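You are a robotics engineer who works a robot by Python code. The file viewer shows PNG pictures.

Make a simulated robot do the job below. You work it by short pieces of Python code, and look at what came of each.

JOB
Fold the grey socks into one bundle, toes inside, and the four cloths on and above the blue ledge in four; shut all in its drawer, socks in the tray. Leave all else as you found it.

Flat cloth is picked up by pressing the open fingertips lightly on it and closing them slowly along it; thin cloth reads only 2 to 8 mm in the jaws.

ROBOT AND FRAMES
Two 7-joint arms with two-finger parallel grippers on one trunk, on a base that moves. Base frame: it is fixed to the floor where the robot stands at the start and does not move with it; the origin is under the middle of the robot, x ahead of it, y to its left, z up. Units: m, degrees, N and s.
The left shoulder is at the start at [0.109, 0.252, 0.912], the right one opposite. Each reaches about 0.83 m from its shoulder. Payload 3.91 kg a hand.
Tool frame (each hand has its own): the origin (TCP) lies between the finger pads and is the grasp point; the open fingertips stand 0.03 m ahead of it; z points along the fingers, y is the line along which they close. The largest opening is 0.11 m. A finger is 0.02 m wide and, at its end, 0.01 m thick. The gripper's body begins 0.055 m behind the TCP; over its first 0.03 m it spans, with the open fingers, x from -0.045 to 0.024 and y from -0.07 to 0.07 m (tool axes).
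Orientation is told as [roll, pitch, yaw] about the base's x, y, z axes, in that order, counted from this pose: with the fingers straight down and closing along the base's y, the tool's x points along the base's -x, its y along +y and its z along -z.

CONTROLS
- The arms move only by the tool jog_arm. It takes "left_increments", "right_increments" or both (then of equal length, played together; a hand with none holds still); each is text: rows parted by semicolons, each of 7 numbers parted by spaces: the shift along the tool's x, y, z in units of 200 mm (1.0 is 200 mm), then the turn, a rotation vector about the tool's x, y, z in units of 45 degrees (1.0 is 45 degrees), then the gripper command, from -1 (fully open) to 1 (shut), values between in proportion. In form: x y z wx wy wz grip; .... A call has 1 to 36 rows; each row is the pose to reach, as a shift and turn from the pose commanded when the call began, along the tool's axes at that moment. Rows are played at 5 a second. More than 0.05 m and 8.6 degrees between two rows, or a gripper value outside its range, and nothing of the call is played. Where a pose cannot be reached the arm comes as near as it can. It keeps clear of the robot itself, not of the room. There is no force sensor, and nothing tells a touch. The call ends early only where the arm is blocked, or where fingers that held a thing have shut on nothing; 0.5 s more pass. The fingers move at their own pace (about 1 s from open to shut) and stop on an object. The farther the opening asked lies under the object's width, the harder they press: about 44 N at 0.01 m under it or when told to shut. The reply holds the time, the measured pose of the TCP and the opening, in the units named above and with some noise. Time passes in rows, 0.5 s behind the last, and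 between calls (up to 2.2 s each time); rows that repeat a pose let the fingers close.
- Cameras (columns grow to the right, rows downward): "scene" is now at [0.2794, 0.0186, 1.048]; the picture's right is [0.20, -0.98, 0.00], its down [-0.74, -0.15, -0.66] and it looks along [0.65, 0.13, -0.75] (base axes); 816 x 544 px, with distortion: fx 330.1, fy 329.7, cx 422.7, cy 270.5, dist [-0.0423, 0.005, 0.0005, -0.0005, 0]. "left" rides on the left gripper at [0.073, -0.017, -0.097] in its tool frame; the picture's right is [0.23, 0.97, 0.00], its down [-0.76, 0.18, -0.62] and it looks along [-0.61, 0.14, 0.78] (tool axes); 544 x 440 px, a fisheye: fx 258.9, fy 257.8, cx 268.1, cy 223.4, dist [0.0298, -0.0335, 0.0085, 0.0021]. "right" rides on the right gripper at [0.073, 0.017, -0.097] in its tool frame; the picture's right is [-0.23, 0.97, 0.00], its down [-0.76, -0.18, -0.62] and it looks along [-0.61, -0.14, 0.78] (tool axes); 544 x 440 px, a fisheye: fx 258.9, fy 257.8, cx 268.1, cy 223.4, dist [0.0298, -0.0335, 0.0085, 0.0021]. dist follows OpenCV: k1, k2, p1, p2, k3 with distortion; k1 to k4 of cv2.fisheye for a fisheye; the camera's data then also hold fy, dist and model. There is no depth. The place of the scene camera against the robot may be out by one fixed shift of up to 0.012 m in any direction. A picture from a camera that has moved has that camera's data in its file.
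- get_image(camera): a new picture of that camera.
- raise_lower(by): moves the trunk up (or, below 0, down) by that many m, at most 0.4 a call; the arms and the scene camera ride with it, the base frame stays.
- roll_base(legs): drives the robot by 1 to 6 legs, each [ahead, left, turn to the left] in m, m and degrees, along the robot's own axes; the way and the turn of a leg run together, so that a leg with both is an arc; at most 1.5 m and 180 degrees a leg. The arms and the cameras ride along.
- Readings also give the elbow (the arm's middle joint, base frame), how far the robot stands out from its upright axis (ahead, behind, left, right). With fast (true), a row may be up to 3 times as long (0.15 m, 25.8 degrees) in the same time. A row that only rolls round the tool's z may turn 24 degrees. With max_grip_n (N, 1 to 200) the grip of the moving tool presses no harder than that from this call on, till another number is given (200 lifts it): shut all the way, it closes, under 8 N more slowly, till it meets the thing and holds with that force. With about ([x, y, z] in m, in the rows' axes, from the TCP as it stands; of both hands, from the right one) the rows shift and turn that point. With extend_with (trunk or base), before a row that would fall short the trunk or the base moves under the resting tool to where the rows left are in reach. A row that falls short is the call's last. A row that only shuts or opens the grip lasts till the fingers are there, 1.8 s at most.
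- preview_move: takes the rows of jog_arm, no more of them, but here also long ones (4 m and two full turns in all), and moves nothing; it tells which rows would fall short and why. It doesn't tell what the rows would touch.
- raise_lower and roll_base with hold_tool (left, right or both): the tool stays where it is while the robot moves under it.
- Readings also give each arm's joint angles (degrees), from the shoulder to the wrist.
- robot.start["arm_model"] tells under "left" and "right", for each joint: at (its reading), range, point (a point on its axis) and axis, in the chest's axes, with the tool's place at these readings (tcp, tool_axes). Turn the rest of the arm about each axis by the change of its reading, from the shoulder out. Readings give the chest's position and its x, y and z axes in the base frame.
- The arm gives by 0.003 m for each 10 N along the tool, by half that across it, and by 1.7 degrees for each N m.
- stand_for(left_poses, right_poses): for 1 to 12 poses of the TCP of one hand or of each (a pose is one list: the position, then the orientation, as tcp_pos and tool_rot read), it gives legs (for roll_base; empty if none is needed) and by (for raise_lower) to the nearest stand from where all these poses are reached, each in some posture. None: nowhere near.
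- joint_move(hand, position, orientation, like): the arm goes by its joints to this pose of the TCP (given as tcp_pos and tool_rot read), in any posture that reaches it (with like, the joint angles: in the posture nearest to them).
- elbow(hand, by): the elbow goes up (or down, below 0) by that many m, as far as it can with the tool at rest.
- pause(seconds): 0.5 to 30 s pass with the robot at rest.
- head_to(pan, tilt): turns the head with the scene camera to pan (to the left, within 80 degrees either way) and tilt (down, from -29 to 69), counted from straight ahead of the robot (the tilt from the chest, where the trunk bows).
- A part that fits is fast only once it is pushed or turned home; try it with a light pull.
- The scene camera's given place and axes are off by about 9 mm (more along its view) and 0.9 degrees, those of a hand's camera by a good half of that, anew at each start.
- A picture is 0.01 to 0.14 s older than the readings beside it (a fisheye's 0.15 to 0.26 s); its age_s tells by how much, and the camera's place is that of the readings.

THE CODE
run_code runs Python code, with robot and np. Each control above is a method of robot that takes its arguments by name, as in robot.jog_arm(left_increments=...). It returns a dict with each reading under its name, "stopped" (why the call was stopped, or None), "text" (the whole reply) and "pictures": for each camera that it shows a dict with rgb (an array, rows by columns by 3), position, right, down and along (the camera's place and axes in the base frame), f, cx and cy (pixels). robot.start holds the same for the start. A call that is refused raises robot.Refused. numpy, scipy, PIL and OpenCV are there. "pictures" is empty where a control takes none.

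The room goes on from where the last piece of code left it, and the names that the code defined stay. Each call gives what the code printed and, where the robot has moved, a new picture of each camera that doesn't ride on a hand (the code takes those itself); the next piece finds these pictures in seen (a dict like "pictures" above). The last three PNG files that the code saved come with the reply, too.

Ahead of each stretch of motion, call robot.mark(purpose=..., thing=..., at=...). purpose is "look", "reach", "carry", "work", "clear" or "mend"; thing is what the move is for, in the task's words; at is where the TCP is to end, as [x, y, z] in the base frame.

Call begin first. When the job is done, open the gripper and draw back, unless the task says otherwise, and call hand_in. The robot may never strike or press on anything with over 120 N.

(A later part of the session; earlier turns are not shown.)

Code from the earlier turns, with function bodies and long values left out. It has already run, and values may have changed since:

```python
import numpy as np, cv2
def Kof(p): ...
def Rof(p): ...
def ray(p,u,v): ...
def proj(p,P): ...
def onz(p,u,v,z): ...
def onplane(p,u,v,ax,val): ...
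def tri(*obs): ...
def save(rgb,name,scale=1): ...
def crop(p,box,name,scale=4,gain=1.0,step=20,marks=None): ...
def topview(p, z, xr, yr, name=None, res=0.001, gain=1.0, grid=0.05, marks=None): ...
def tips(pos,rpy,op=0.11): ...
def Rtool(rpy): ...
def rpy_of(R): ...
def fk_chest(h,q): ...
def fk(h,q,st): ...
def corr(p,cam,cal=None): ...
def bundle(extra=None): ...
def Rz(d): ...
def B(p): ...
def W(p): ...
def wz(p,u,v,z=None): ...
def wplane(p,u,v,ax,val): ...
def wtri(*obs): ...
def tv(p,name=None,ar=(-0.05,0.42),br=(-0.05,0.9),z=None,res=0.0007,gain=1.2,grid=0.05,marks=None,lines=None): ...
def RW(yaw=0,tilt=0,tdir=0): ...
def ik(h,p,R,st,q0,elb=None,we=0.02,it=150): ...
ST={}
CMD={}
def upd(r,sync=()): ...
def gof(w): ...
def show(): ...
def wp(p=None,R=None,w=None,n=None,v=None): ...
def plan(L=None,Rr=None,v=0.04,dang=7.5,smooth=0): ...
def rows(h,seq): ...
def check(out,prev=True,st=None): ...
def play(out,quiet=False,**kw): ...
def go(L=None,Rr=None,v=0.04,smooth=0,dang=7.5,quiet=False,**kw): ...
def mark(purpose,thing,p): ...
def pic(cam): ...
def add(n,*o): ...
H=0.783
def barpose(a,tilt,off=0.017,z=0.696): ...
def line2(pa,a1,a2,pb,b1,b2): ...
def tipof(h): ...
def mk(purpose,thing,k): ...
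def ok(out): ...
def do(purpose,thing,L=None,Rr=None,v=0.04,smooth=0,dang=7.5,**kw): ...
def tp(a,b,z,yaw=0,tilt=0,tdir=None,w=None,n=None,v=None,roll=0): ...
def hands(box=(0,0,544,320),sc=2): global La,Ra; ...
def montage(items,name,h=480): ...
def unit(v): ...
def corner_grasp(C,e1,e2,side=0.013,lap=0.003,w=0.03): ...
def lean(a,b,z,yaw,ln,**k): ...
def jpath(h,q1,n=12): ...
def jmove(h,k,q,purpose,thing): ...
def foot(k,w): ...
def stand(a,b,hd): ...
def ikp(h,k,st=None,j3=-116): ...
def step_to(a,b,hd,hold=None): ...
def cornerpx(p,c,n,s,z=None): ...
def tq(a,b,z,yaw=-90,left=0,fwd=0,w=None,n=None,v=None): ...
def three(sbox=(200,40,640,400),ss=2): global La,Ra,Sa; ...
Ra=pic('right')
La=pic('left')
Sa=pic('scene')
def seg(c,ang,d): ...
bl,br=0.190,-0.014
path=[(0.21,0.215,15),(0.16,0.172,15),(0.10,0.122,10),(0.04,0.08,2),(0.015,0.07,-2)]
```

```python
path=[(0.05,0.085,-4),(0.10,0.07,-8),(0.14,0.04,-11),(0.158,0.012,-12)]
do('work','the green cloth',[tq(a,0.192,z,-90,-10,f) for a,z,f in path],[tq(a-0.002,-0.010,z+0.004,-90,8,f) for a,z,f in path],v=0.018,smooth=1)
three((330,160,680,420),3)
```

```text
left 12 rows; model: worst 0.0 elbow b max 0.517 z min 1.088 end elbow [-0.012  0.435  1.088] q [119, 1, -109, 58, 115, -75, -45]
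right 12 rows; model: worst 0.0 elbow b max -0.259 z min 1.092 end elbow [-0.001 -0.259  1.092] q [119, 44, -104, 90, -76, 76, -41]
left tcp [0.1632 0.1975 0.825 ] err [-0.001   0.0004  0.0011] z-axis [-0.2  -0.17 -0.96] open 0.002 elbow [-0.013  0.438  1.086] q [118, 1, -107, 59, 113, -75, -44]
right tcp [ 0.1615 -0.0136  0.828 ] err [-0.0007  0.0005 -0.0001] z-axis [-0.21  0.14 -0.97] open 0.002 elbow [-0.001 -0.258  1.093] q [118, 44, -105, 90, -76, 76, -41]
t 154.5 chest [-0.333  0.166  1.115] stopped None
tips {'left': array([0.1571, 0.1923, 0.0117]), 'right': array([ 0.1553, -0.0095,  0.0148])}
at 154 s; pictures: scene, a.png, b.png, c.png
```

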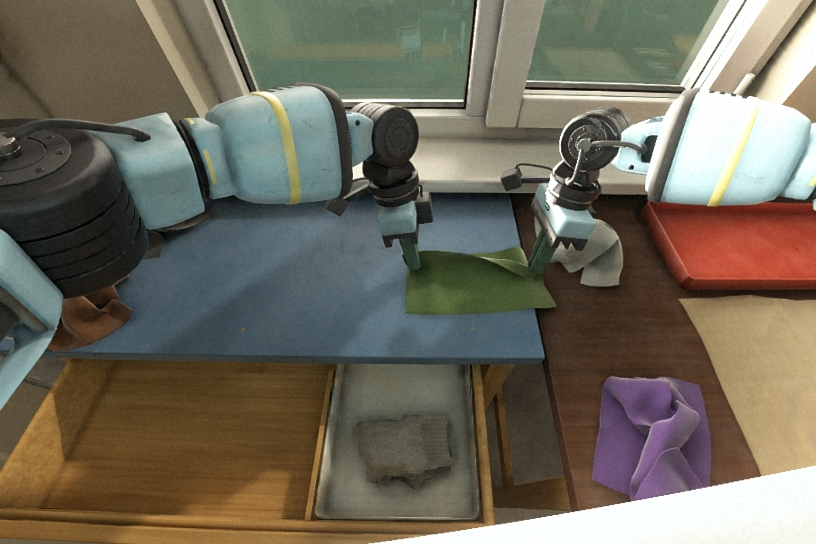

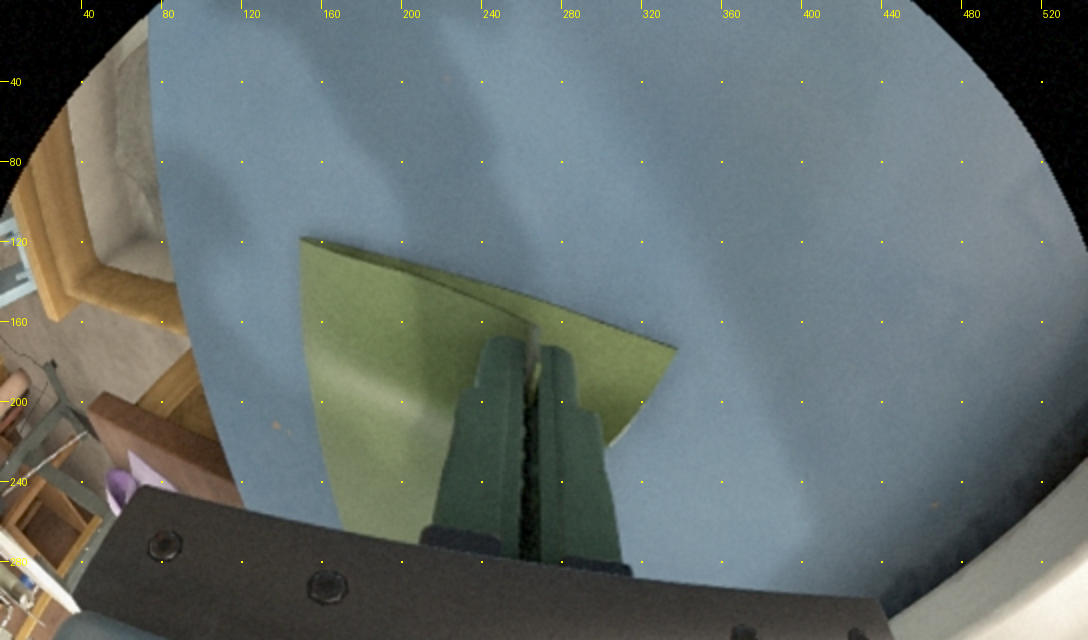

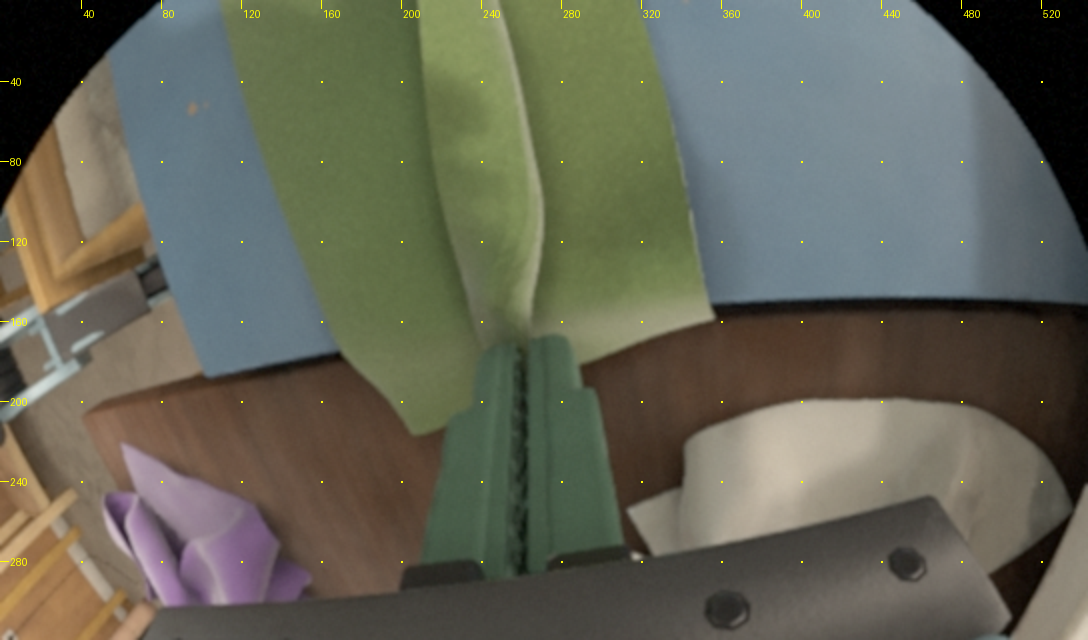

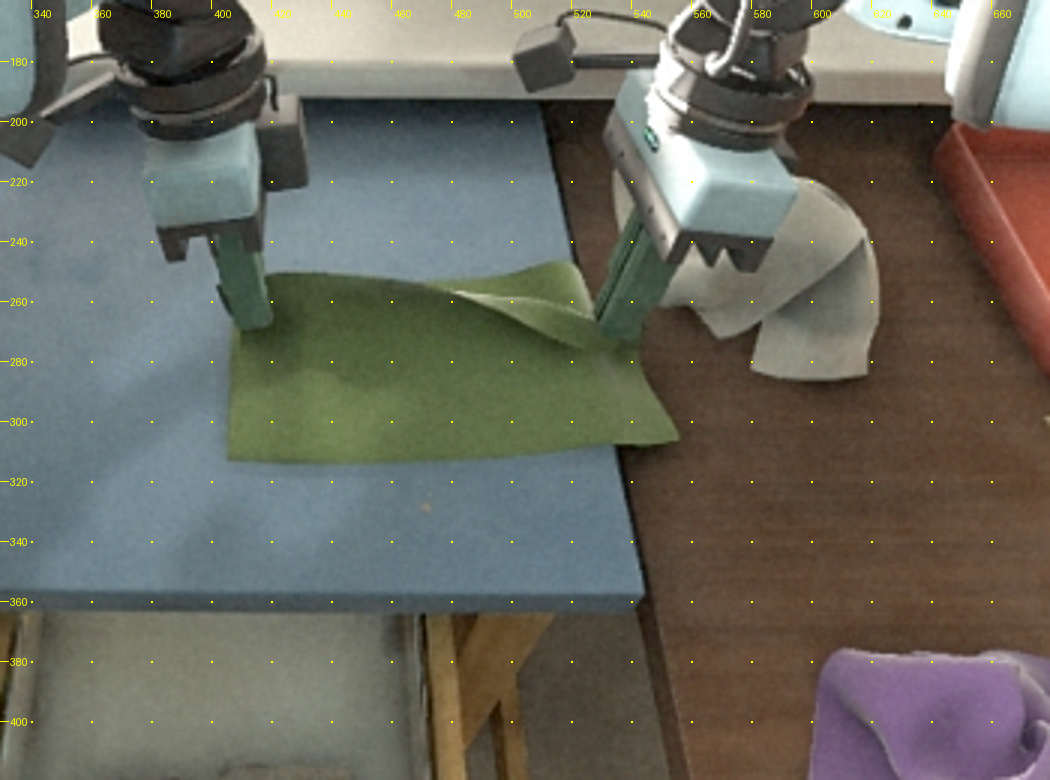

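```python
print('left far',wz(La,337.5,173.5,H+0.001),'left crease',wz(La,149,118,H+0.003),wz(Sa,405.5,313,H+0.003))
print('right far',wtri((Ra,356,159),(Sa,527,263)),wz(Ra,356,159,H-0.005),wz(Ra,345,110,H+0.005),'right crease',wtri((Ra,206,216),(Sa,556,305.5)))
print([wz(Sa,*uv,H+0.002) for uv in[(500,252),(518,247),(480,312),(530,307)]])
```

```text
left far [0.1948 0.2079 0.784 ] left crease [0.0787 0.2095 0.786 ] [0.0707 0.2023 0.786 ]
right far (array([ 0.2072, -0.0239,  0.7353]), array([0.0021, 0.0021])) [ 0.2051 -0.0075  0.778 ] [0.2015 0.0226 0.788 ] right crease (array([ 0.0928, -0.0432,  0.7707]), array([0.001, 0.001]))
[array([0.1944, 0.0378, 0.785 ]), array([0.2062, 0.0034, 0.785 ]), array([0.0733, 0.0856, 0.785 ]), array([0.0823, 0.0049, 0.785 ])]
at 154 s; pictures: none, as the robot has not moved
```

```python
do('clear','the green cloth',
   [tq(0.163,0.193,0.011,-90,-10,-12,n=1),tq(0.178,0.193,0.013,-90,-10,-8,w=0.035,n=2),tq(0.192,0.195,0.022,-90,-10,-4,n=2),tq(0.17,0.25,0.08,-85,-10,0),tq(0.12,0.38,0.11,-70,-10,5)],
   [tq(0.161,-0.010,0.015,-90,8,-12,n=1),tq(0.176,-0.010,0.016,-90,8,-8,w=0.035,n=2),tq(0.205,-0.010,0.024,-90,8,-4,n=3),tq(0.18,-0.015,0.07,-70,12,0),tq(0.145,-0.02,0.075,-20,15,0,w=0.06)],v=0.035,smooth=1)
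La=pic('left'); Ra=pic('right'); Sa=pic('scene'); tv(Sa,'a.png',ar=(0.02,0.28),br=(-0.08,0.28),res=0.0004,grid=0.02); crop(Ra,(0,0,544,320),'b.png',2,1.3,step=40)
```

```text
left 16 rows; model: worst 0.0 elbow b max 0.638 z min 1.083 end elbow [-0.105  0.638  1.176] q [137, 39, -112, 103, 103, -65, -18]
right 16 rows; model: worst 0.0 elbow b max -0.251 z min 1.093 end elbow [-0.047 -0.316  1.109] q [122, 56, -99, 106, -82, 70, -105]
left tcp [0.1171 0.3854 0.9222] err [-0.0003  0.0002 -0.0002] z-axis [ 0.09 -0.17 -0.98] open 0.0347 elbow [-0.105  0.636  1.183] q [138, 39, -114, 103, 104, -64, -18]
right tcp [ 0.1453 -0.0273  0.8865] err [ 0.0003  0.0005 -0.0005] z-axis [-0.    0.26 -0.97] open 0.0604 elbow [-0.046 -0.316  1.11 ] q [122, 56, -99, 106, -82, 70, -105]
t 158.2 chest [-0.333  0.166  1.115] stopped None
tips {'left': array([0.1197, 0.3802, 0.1082]), 'right': array([ 0.1452, -0.0195,  0.0738])}
at 158 s; pictures: scene, a.png, b.png
```

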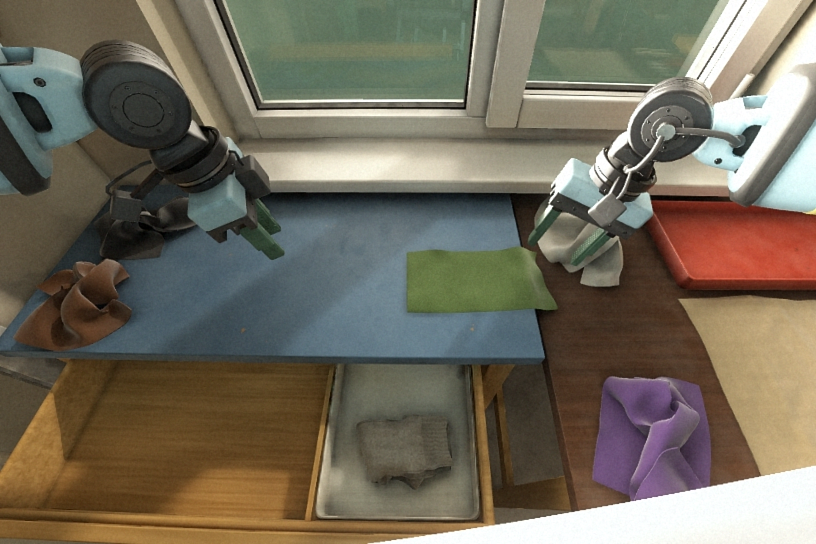

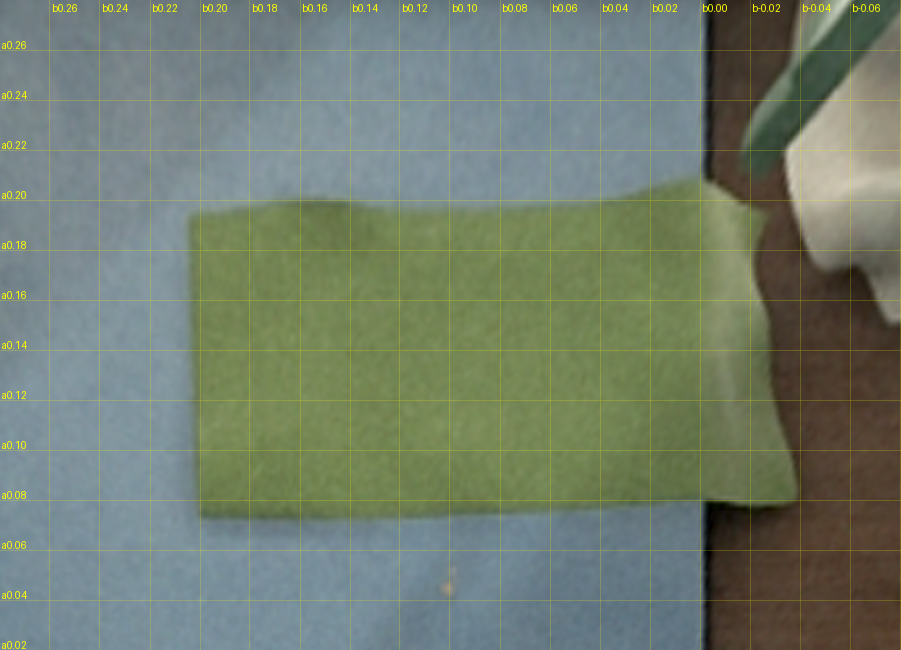

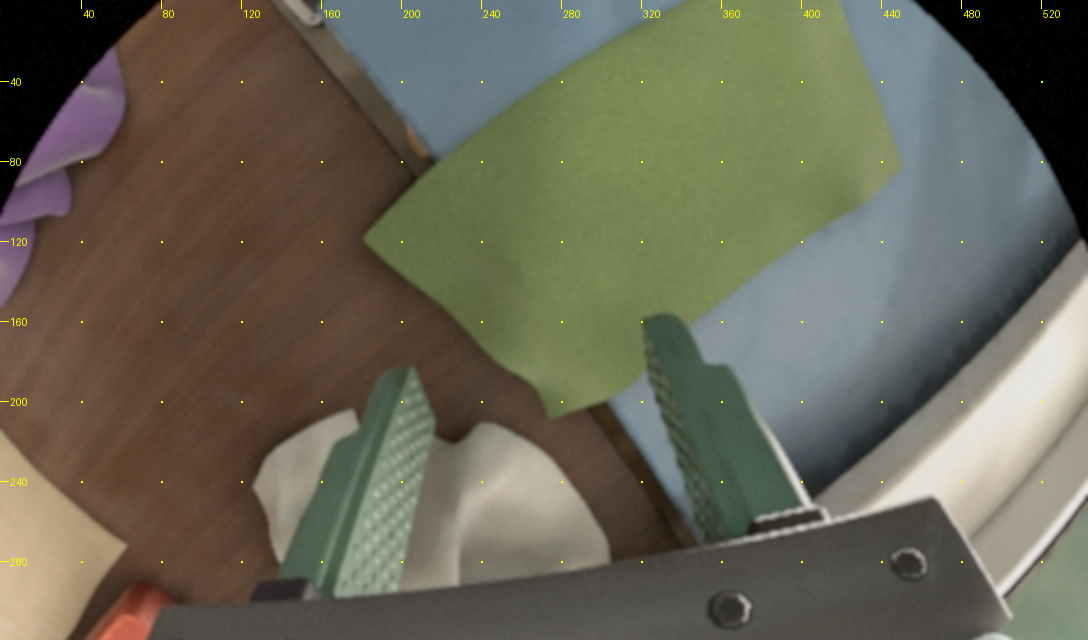

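```python
montage([(Sa,(500,235,575,320),1.4),(Ra,(160,60,330,225),1.4)],'a.png',820)
def epi(pa,uv,pb,poly):
    # point uv in pa lies on polyline poly in pb
    best=None
    for p0,p1 in zip(poly[:-1],poly[1:]):
        for s in np.linspace(0,1,25):
            q=np.array(p0)*(1-s)+np.array(p1)*s; X_,e=wtri((pa,*uv),(pb,*q))
            if best is None or e[0]<best[1]: best=(X_,e[0])
    return best
print(wtri((Ra,181,118.5),(Sa,556,308)),wtri((Ra,273.5,207.5),(Sa,535,252)))
```

```text
(array([ 0.0934, -0.0465,  0.7625]), array([0.0004, 0.0004])) (array([ 0.2082, -0.0313,  0.7704]), array([0.0014, 0.0014]))
at 158 s; pictures: a.png
```

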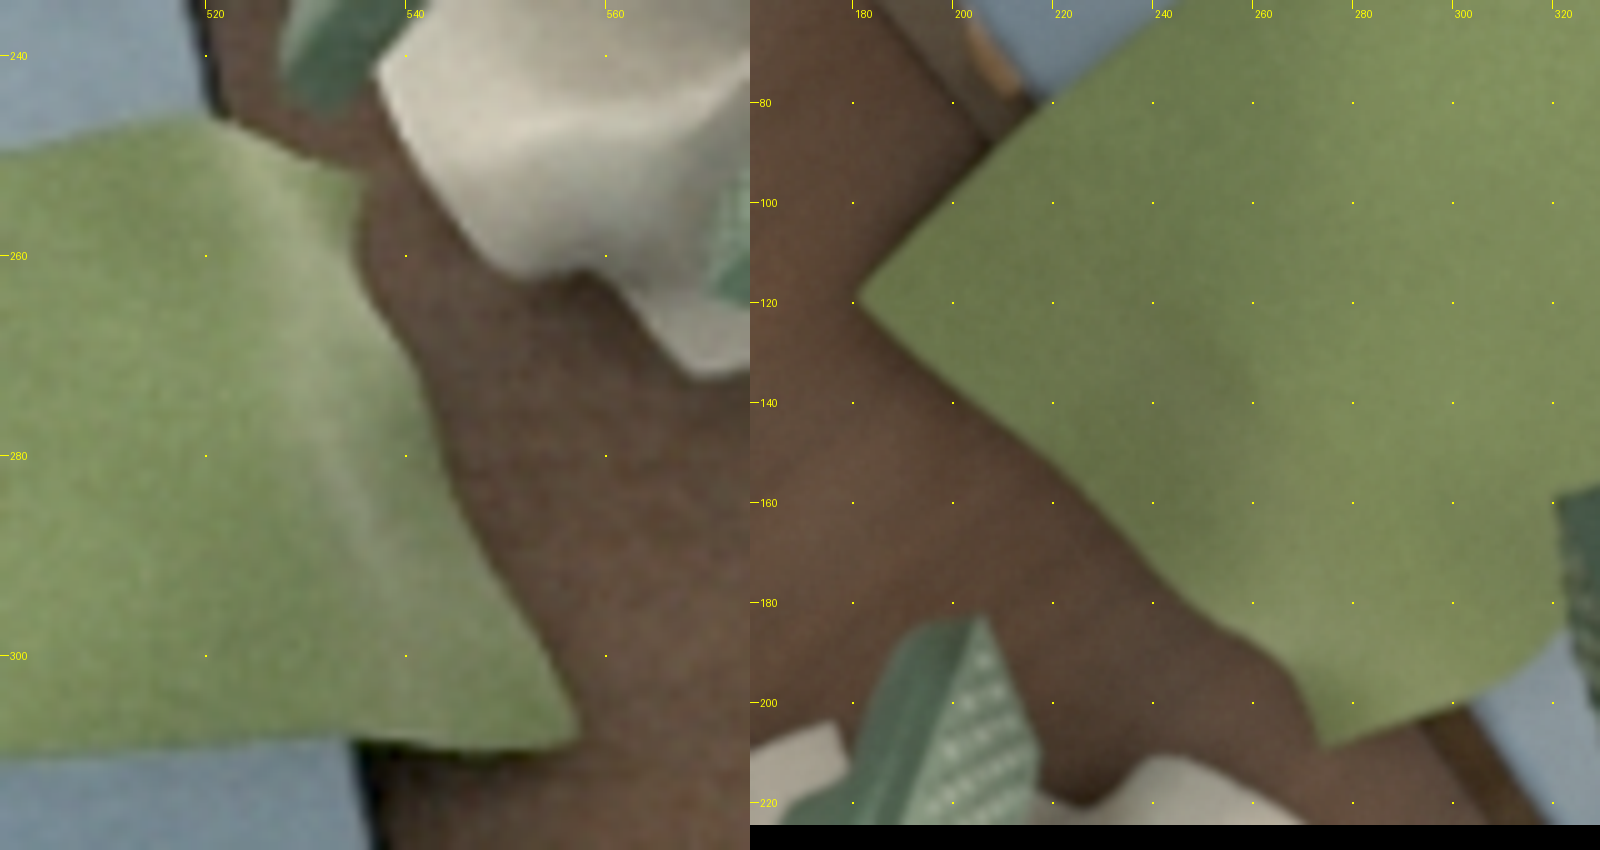

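```python
print(epi(Ra,(228,159),Sa,[(535,262),(541,272),(545,285),(556,306)]),epi(Ra,(245,180),Sa,[(535,262),(541,272),(545,285),(556,306)]))
def scoop(a,b,z,w,ln=50,dz=0.003,**k):
    """lower pad's front corner at (a,b,z true, absolute)"""
    y=np.array([0,np.cos(np.radians(ln)),np.sin(np.radians(ln))]); c=np.array([a,b,z+dz-H])+y*w/2
    return tq(*c,0,ln,0,w=w,**k)
aS=0.138
do('reach','the end of the half-folded green cloth',None,[scoop(aS-0.01,-0.065,0.80,0.05),scoop(aS,-0.056,0.760,0.05,v=0.02)],smooth=1)
Ra=pic('right'); crop(Ra,(130,60,430,290),'a.png',4,1.4)
do('reach','the end of the half-folded green cloth',None,[scoop(aS,-0.022,0.758,0.05,v=0.012),scoop(aS,-0.026,0.776,0.05,v=0.01),scoop(aS,-0.024,0.789,0.05,v=0.01),scoop(aS,-0.012,0.785,0.05,v=0.007)])
Ra=pic('right'); crop(Ra,(130,60,430,290),'b.png',4,1.4)
```

```text
(array([ 0.1465, -0.0365,  0.7652]), np.float64(0.0001)) (array([ 0.174 , -0.0369,  0.7593]), np.float64(0.0001))
right 9 rows; model: worst 0.0 elbow b max -0.332 z min 1.024 end elbow [-0.113 -0.357  1.024] q [87, 66, -79, 95, -52, 51, -170]
left tcp [0.1152 0.3851 0.9232] err [-0.0022 -0.      0.0008] z-axis [ 0.09 -0.17 -0.98] open 0.0347 elbow [-0.105  0.636  1.183] q [138, 39, -114, 103, 104, -64, -18]
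right tcp [ 0.1354 -0.0658  0.8102] err [-0.0026 -0.0029  0.0088] z-axis [-0.    0.77 -0.64] open 0.0488 elbow [-0.111 -0.36   1.04 ] q [94, 68, -87, 95, -48, 50, -172]
t 160.5 chest [-0.335  0.166  1.116] stopped None
tips {'right': array([ 0.1353, -0.0428,  0.008 ])}
right 9 rows; model: worst 0.0 elbow b max -0.345 z min 1.025 end elbow [-0.096 -0.346  1.035] q [94, 64, -85, 99, -55, 47, -162]
left tcp [0.1172 0.3852 0.9229] err [-0.0003 -0.      0.0005] z-axis [ 0.09 -0.17 -0.98] open 0.0347 elbow [-0.105  0.636  1.183] q [138, 39, -114, 103, 104, -64, -18]
right tcp [ 0.1378 -0.0189  0.8263] err [-0.0002  0.0001 -0.0001] z-axis [-0.    0.76 -0.64] open 0.0502 elbow [-0.094 -0.347  1.038] q [96, 64, -87, 100, -54, 47, -162]
t 162.7 chest [-0.333  0.166  1.115] stopped None
tips {'right': array([0.1377, 0.0041, 0.024 ])}
at 163 s; pictures: scene, a.png, b.png
```

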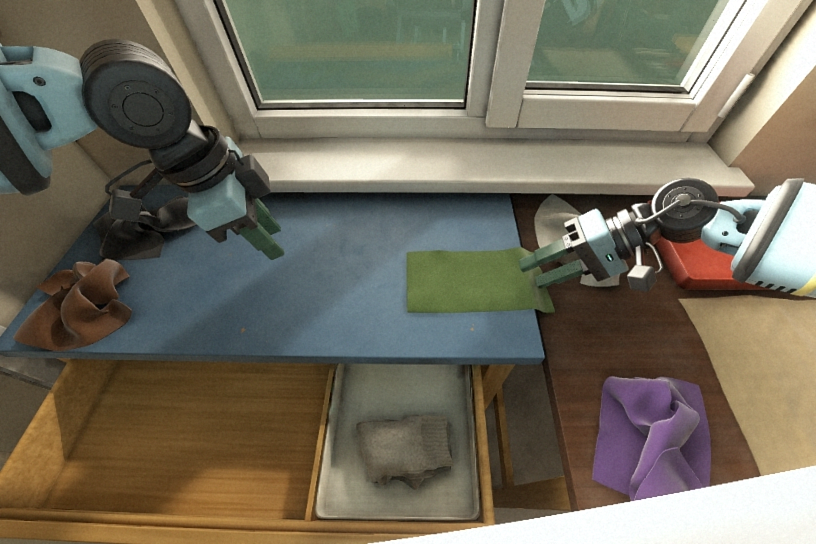

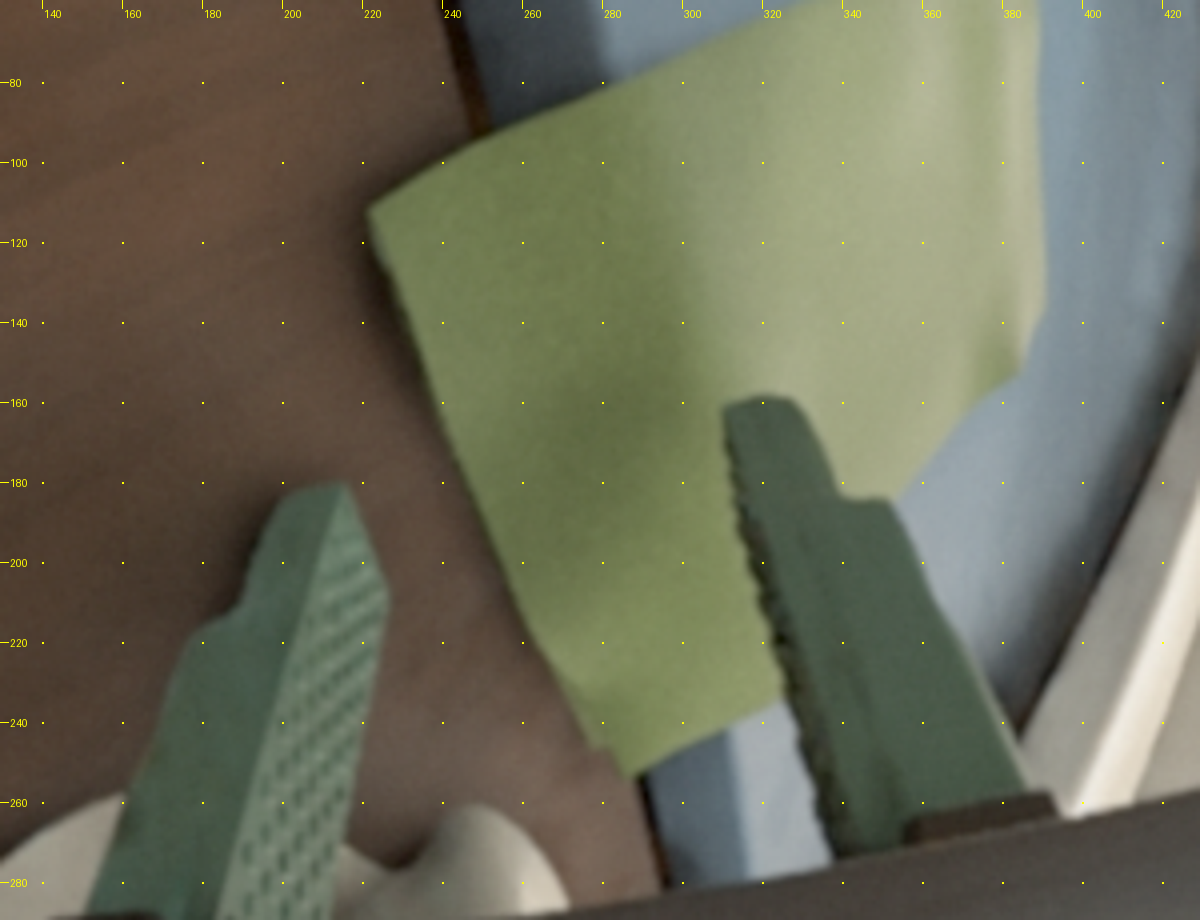

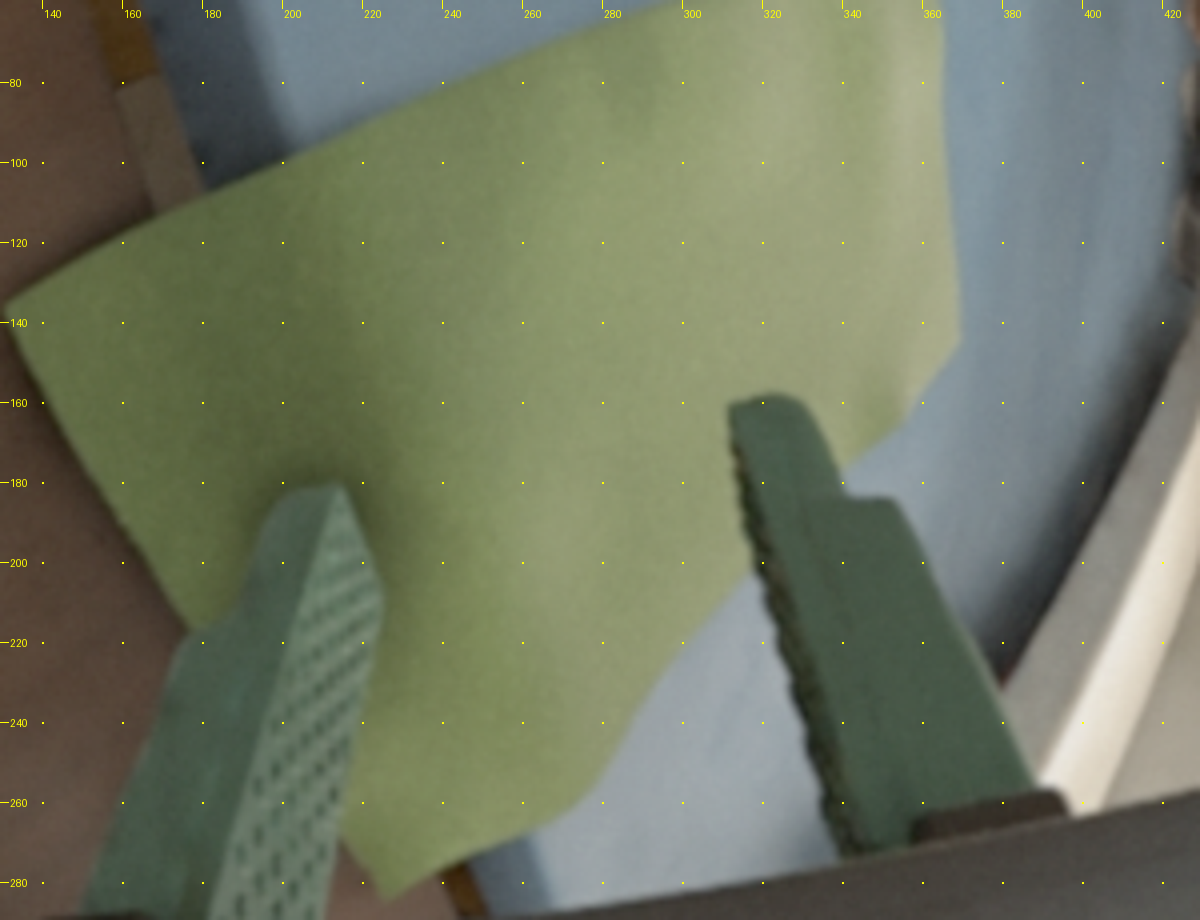

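```python
do('mend','the end of the half-folded green cloth',None,[scoop(aS,-0.03,0.795,0.06,ln=42,dz=0),scoop(aS,-0.054,0.782,0.095,ln=20,dz=0),scoop(aS,-0.054,0.7665,0.095,ln=18,dz=0,v=0.006)])
Ra=pic('right'); crop(Ra,(100,60,430,290),'a.png',3,1.4)
e=W(ST['right_tcp_pos'])[2]-W(CMD['right'][0])[2]; zc=0.7665+e-0.0012; print('press',e,zc)
do('mend','the end of the half-folded green cloth',None,[scoop(aS,-0.022,zc,0.095,ln=18,dz=0,v=0.006)])
Ra=pic('right'); crop(Ra,(100,60,430,290),'b.png',3,1.4); Sa=pic('scene'); crop(Sa,(390,220,620,340),'c.png',5,1.4)
```

```text
right 8 rows; model: worst 0.0 elbow b max -0.312 z min 1.047 end elbow [-0.045 -0.312  1.07 ] q [111, 55, -99, 105, -88, 61, -126]
left tcp [0.117  0.3853 0.9228] err [-0.0005  0.0001  0.0004] z-axis [ 0.09 -0.17 -0.98] open 0.0347 elbow [-0.105  0.636  1.183] q [138, 39, -114, 103, 104, -64, -18]
right tcp [ 0.1378 -0.0187  0.8108] err [-0.0002 -0.0006  0.0011] z-axis [ 0.    0.31 -0.95] open 0.095 elbow [-0.046 -0.313  1.07 ] q [111, 56, -99, 105, -88, 61, -126]
t 164.7 chest [-0.333  0.166  1.116] stopped None
tips {'right': array([ 0.1379, -0.0093, -0.0007])}
press 0.001089997278335475 0.7663899972783355
right 6 rows; model: worst 0.0 elbow b max -0.293 z min 1.067 end elbow [-0.029 -0.293  1.067] q [111, 51, -99, 104, -89, 61, -122]
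left tcp [0.117  0.3852 0.9228] err [-0.0005  0.      0.0004] z-axis [ 0.09 -0.17 -0.98] open 0.0347 elbow [-0.105  0.636  1.183] q [138, 39, -114, 103, 104, -64, -18]
right tcp [0.1373 0.0134 0.8104] err [-0.0007 -0.0005  0.0008] z-axis [ 0.    0.3  -0.95] open 0.095 elbow [-0.029 -0.293  1.067] q [111, 51, -99, 105, -90, 61, -121]
t 166.3 chest [-0.333  0.166  1.115] stopped None
tips {'right': array([ 0.1373,  0.0224, -0.0012])}
at 166 s; pictures: scene, a.png, b.png, c.png
```

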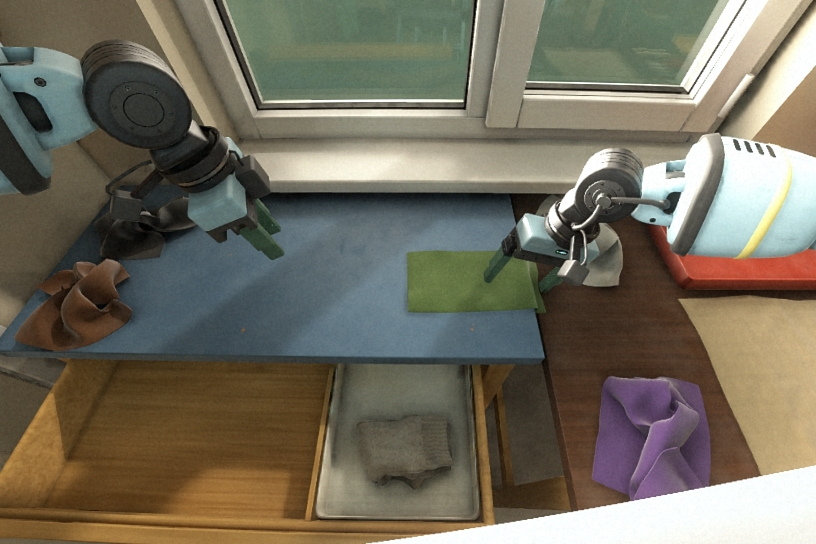

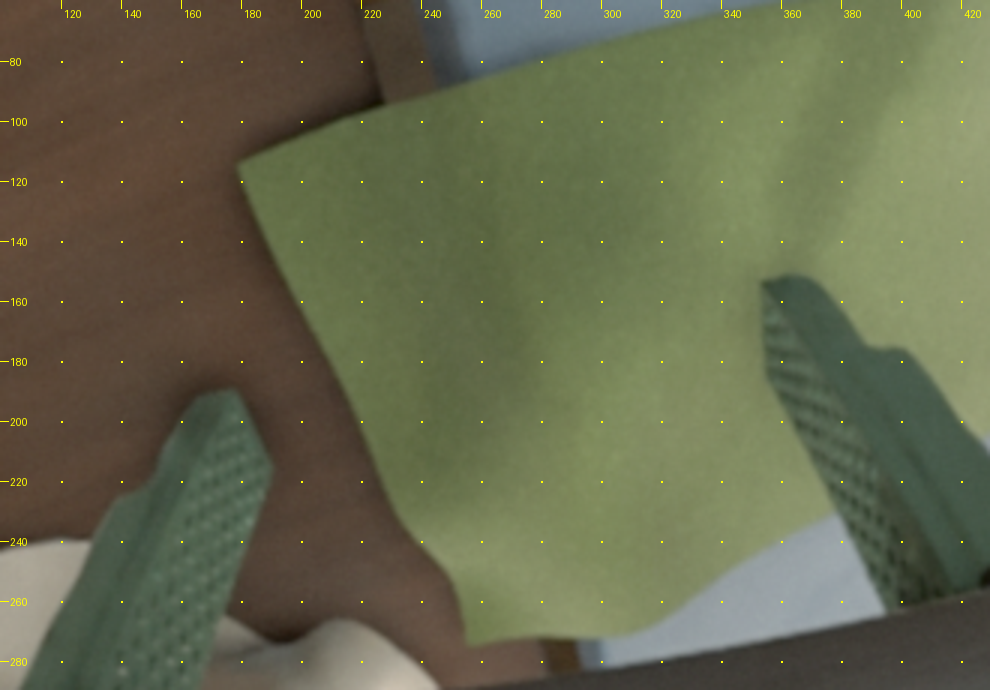

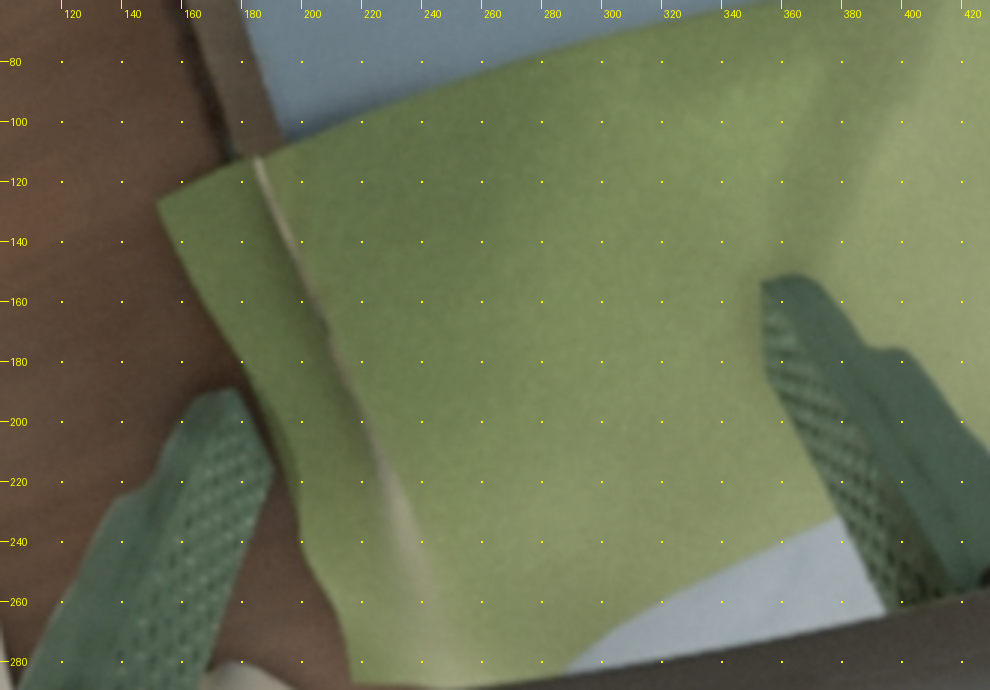

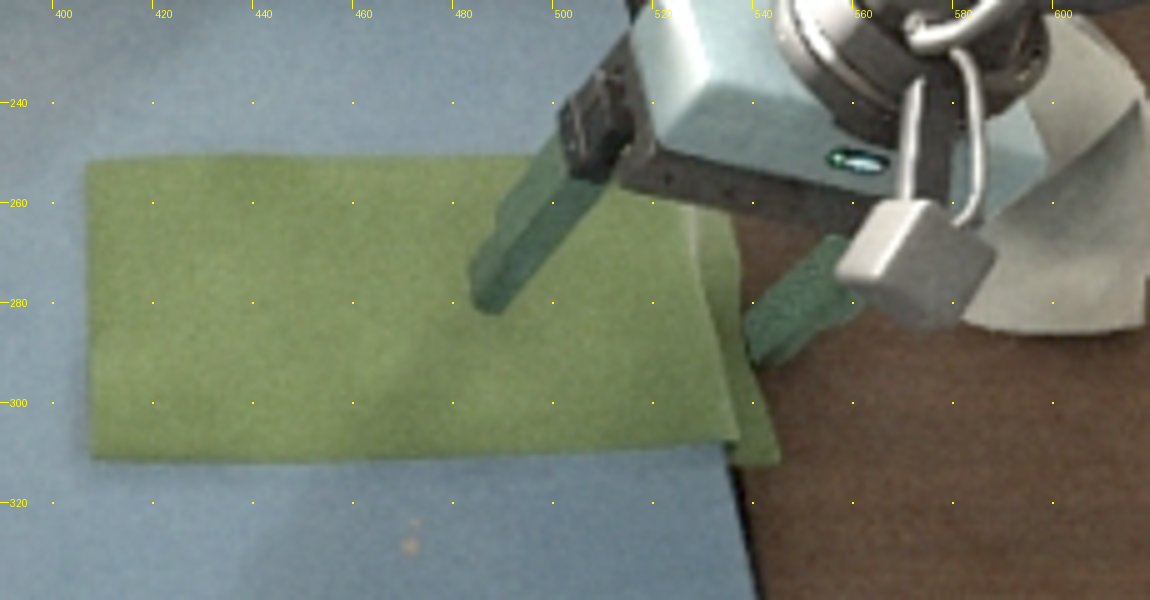

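```python
do('mend','the end of the half-folded green cloth',None,[scoop(aS,-0.017,0.7685,0.085,ln=25,dz=0,n=2),scoop(aS,-0.014,0.778,0.07,ln=34,dz=0,n=3),scoop(aS,-0.012,0.792,0.06,ln=42,dz=0,n=3)])
Ra=pic('right'); crop(Ra,(100,60,430,290),'b.png',3,1.4); Sa=pic('scene'); crop(Sa,(390,220,620,340),'c.png',5,1.4)
```

```text
right 8 rows; model: worst 0.0 elbow b max -0.301 z min 1.05 end elbow [-0.081 -0.341  1.05 ] q [101, 63, -89, 103, -66, 49, -149]
left tcp [0.1172 0.3853 0.9227] err [-0.0003  0.0001  0.0003] z-axis [ 0.09 -0.17 -0.98] open 0.0347 elbow [-0.105  0.636  1.183] q [138, 39, -115, 103, 104, -64, -18]
right tcp [ 0.1374 -0.0095  0.8335] err [-0.0006  0.0003 -0.0009] z-axis [-0.    0.67 -0.75] open 0.0604 elbow [-0.081 -0.341  1.052] q [102, 62, -90, 103, -66, 49, -149]
t 169.0 chest [-0.333  0.166  1.116] stopped None
tips {'right': array([0.1373, 0.0105, 0.0281])}
at 169 s; pictures: scene, b.png, c.png
```

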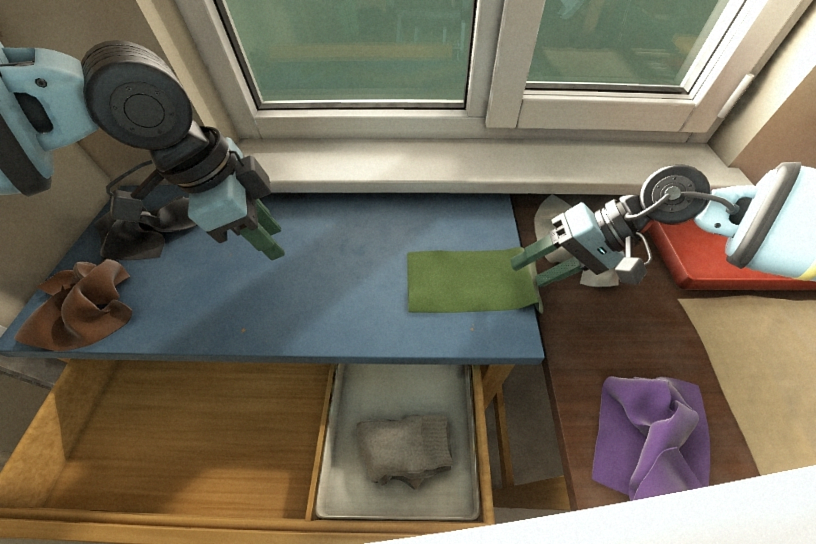

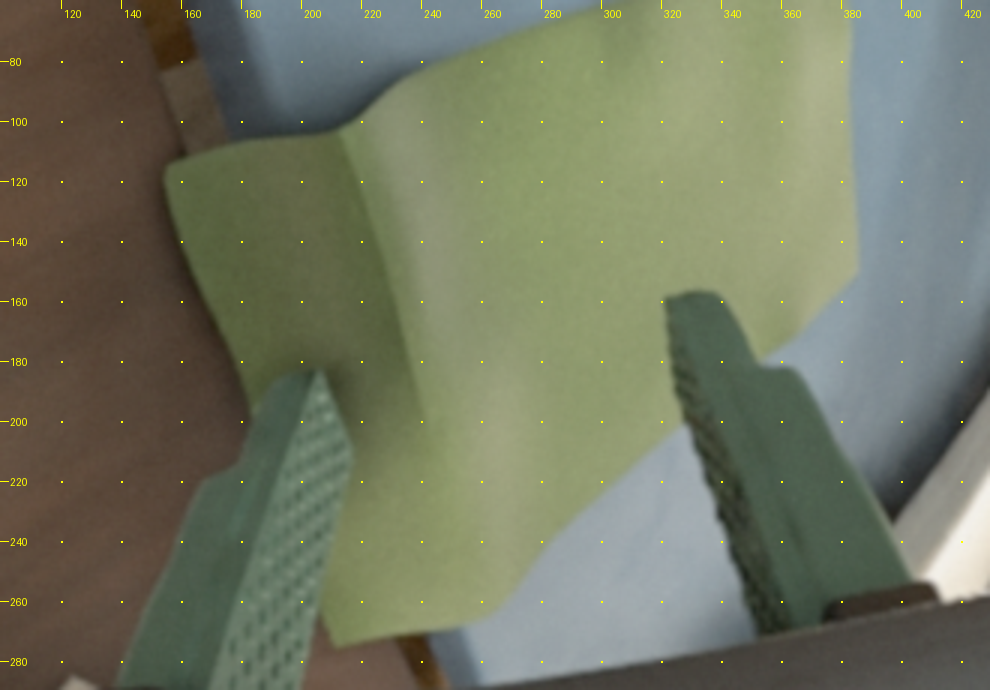

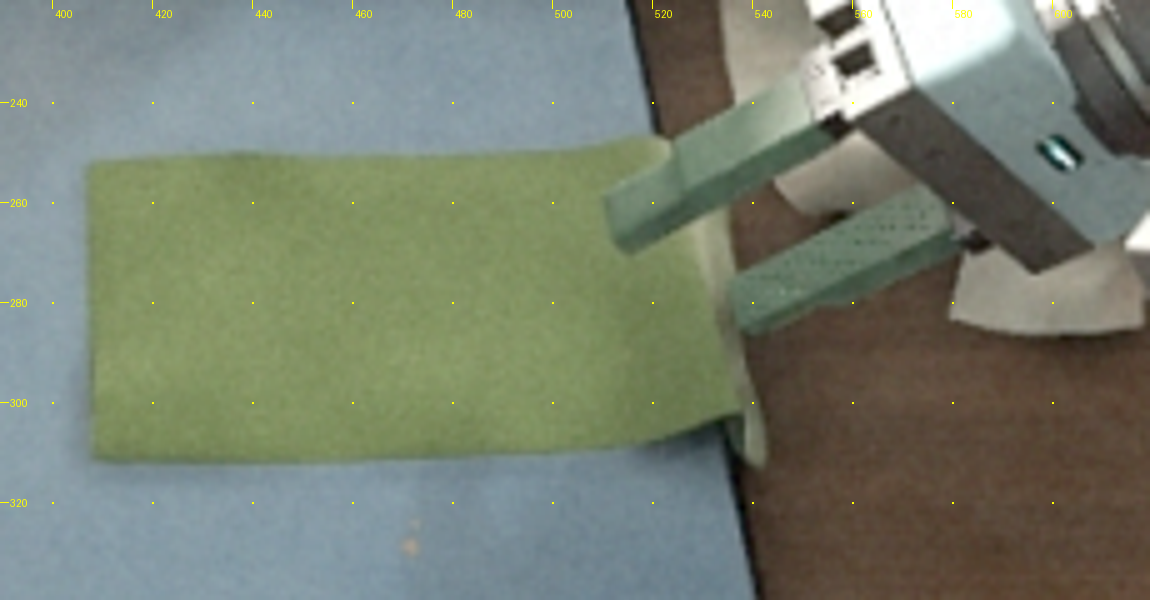

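```python
aS=0.13
def strad(bc,zin,w,ln=6,**k):  # zin: told height of the inner tip above the ledge
    return tq(aS,bc,zin-w/2*np.sin(np.radians(ln)),0,ln,0,w=w,**k)
do('mend','the end of the half-folded green cloth',None,[tq(aS,0.006,0.026,0,22,0,w=0.055),strad(0.009,0.012,0.055),strad(0.009,0.002,0.055,v=0.005)])
Ra=pic('right'); crop(Ra,(100,60,430,290),'a.png',3,1.4)
e=W(ST['right_tcp_pos'])[2]-W(CMD['right'][0])[2]; zc=0.002+e-0.0022; print('press',e,zc)
```

```text
right 8 rows; model: worst 0.0 elbow b max -0.275 z min 1.061 end elbow [-0.014 -0.275  1.081] q [115, 47, -103, 106, -95, 70, -114]
left tcp [0.117 0.385 0.923] err [-0.0004 -0.0002  0.0006] z-axis [ 0.09 -0.17 -0.98] open 0.0347 elbow [-0.105  0.636  1.183] q [138, 39, -114, 103, 104, -64, -18]
right tcp [0.1295 0.0063 0.8132] err [-0.0005  0.0005  0.0012] z-axis [ 0.    0.11 -0.99] open 0.0545 elbow [-0.014 -0.276  1.081] q [115, 47, -102, 106, -95, 70, -114]
t 170.8 chest [-0.333  0.166  1.116] stopped None
tips {'right': array([0.1296, 0.0096, 0.0004])}
press 0.0012388758788124399 0.0010388758788124398
at 171 s; pictures: scene, a.png
```

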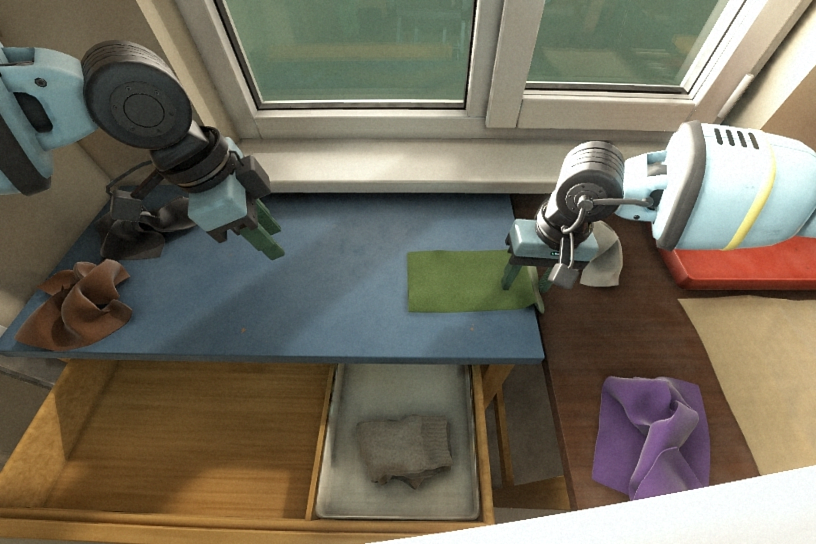

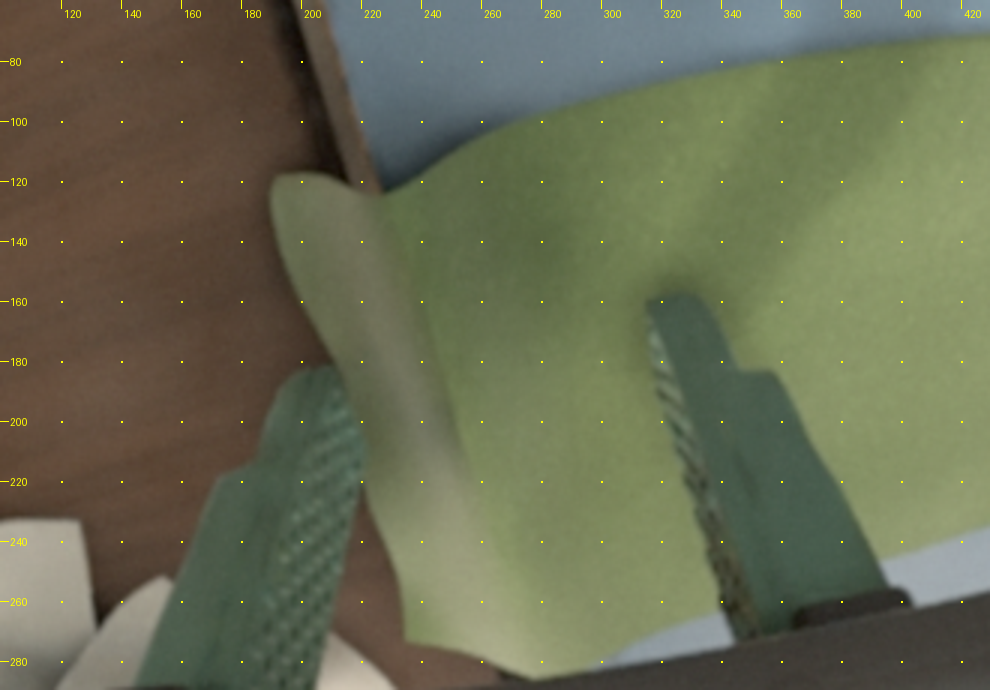

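```python
do('mend','the end of the half-folded green cloth',None,[strad(0.004,0.0012,0.02,n=4),strad(0.002,0.003,0.0,n=2),wp(n=1)])
Ra=pic('right'); crop(Ra,(100,60,430,290),'a.png',3,1.4); Sa=pic('scene'); crop(Sa,(390,220,620,340),'c.png',5,1.4)
```

```text
right 7 rows; model: worst 0.0 elbow b max -0.276 z min 1.081 end elbow [-0.018 -0.281  1.083] q [115, 48, -102, 106, -95, 71, -115]
left tcp [0.1167 0.3849 0.9229] err [-0.0007 -0.0003  0.0005] z-axis [ 0.09 -0.17 -0.98] open 0.0347 elbow [-0.105  0.636  1.183] q [138, 39, -114, 103, 104, -64, -18]
right tcp [ 0.1308 -0.0032  0.8191] err [ 0.0008 -0.002   0.0033] z-axis [ 0.    0.1  -0.99] open 0.0083 elbow [-0.018 -0.283  1.084] q [115, 49, -102, 106, -94, 71, -114]
t 172.5 chest [-0.333  0.166  1.116] stopped None
tips {'right': array([ 0.1309, -0.0001,  0.0062])}
at 172 s; pictures: scene, a.png, c.png
```

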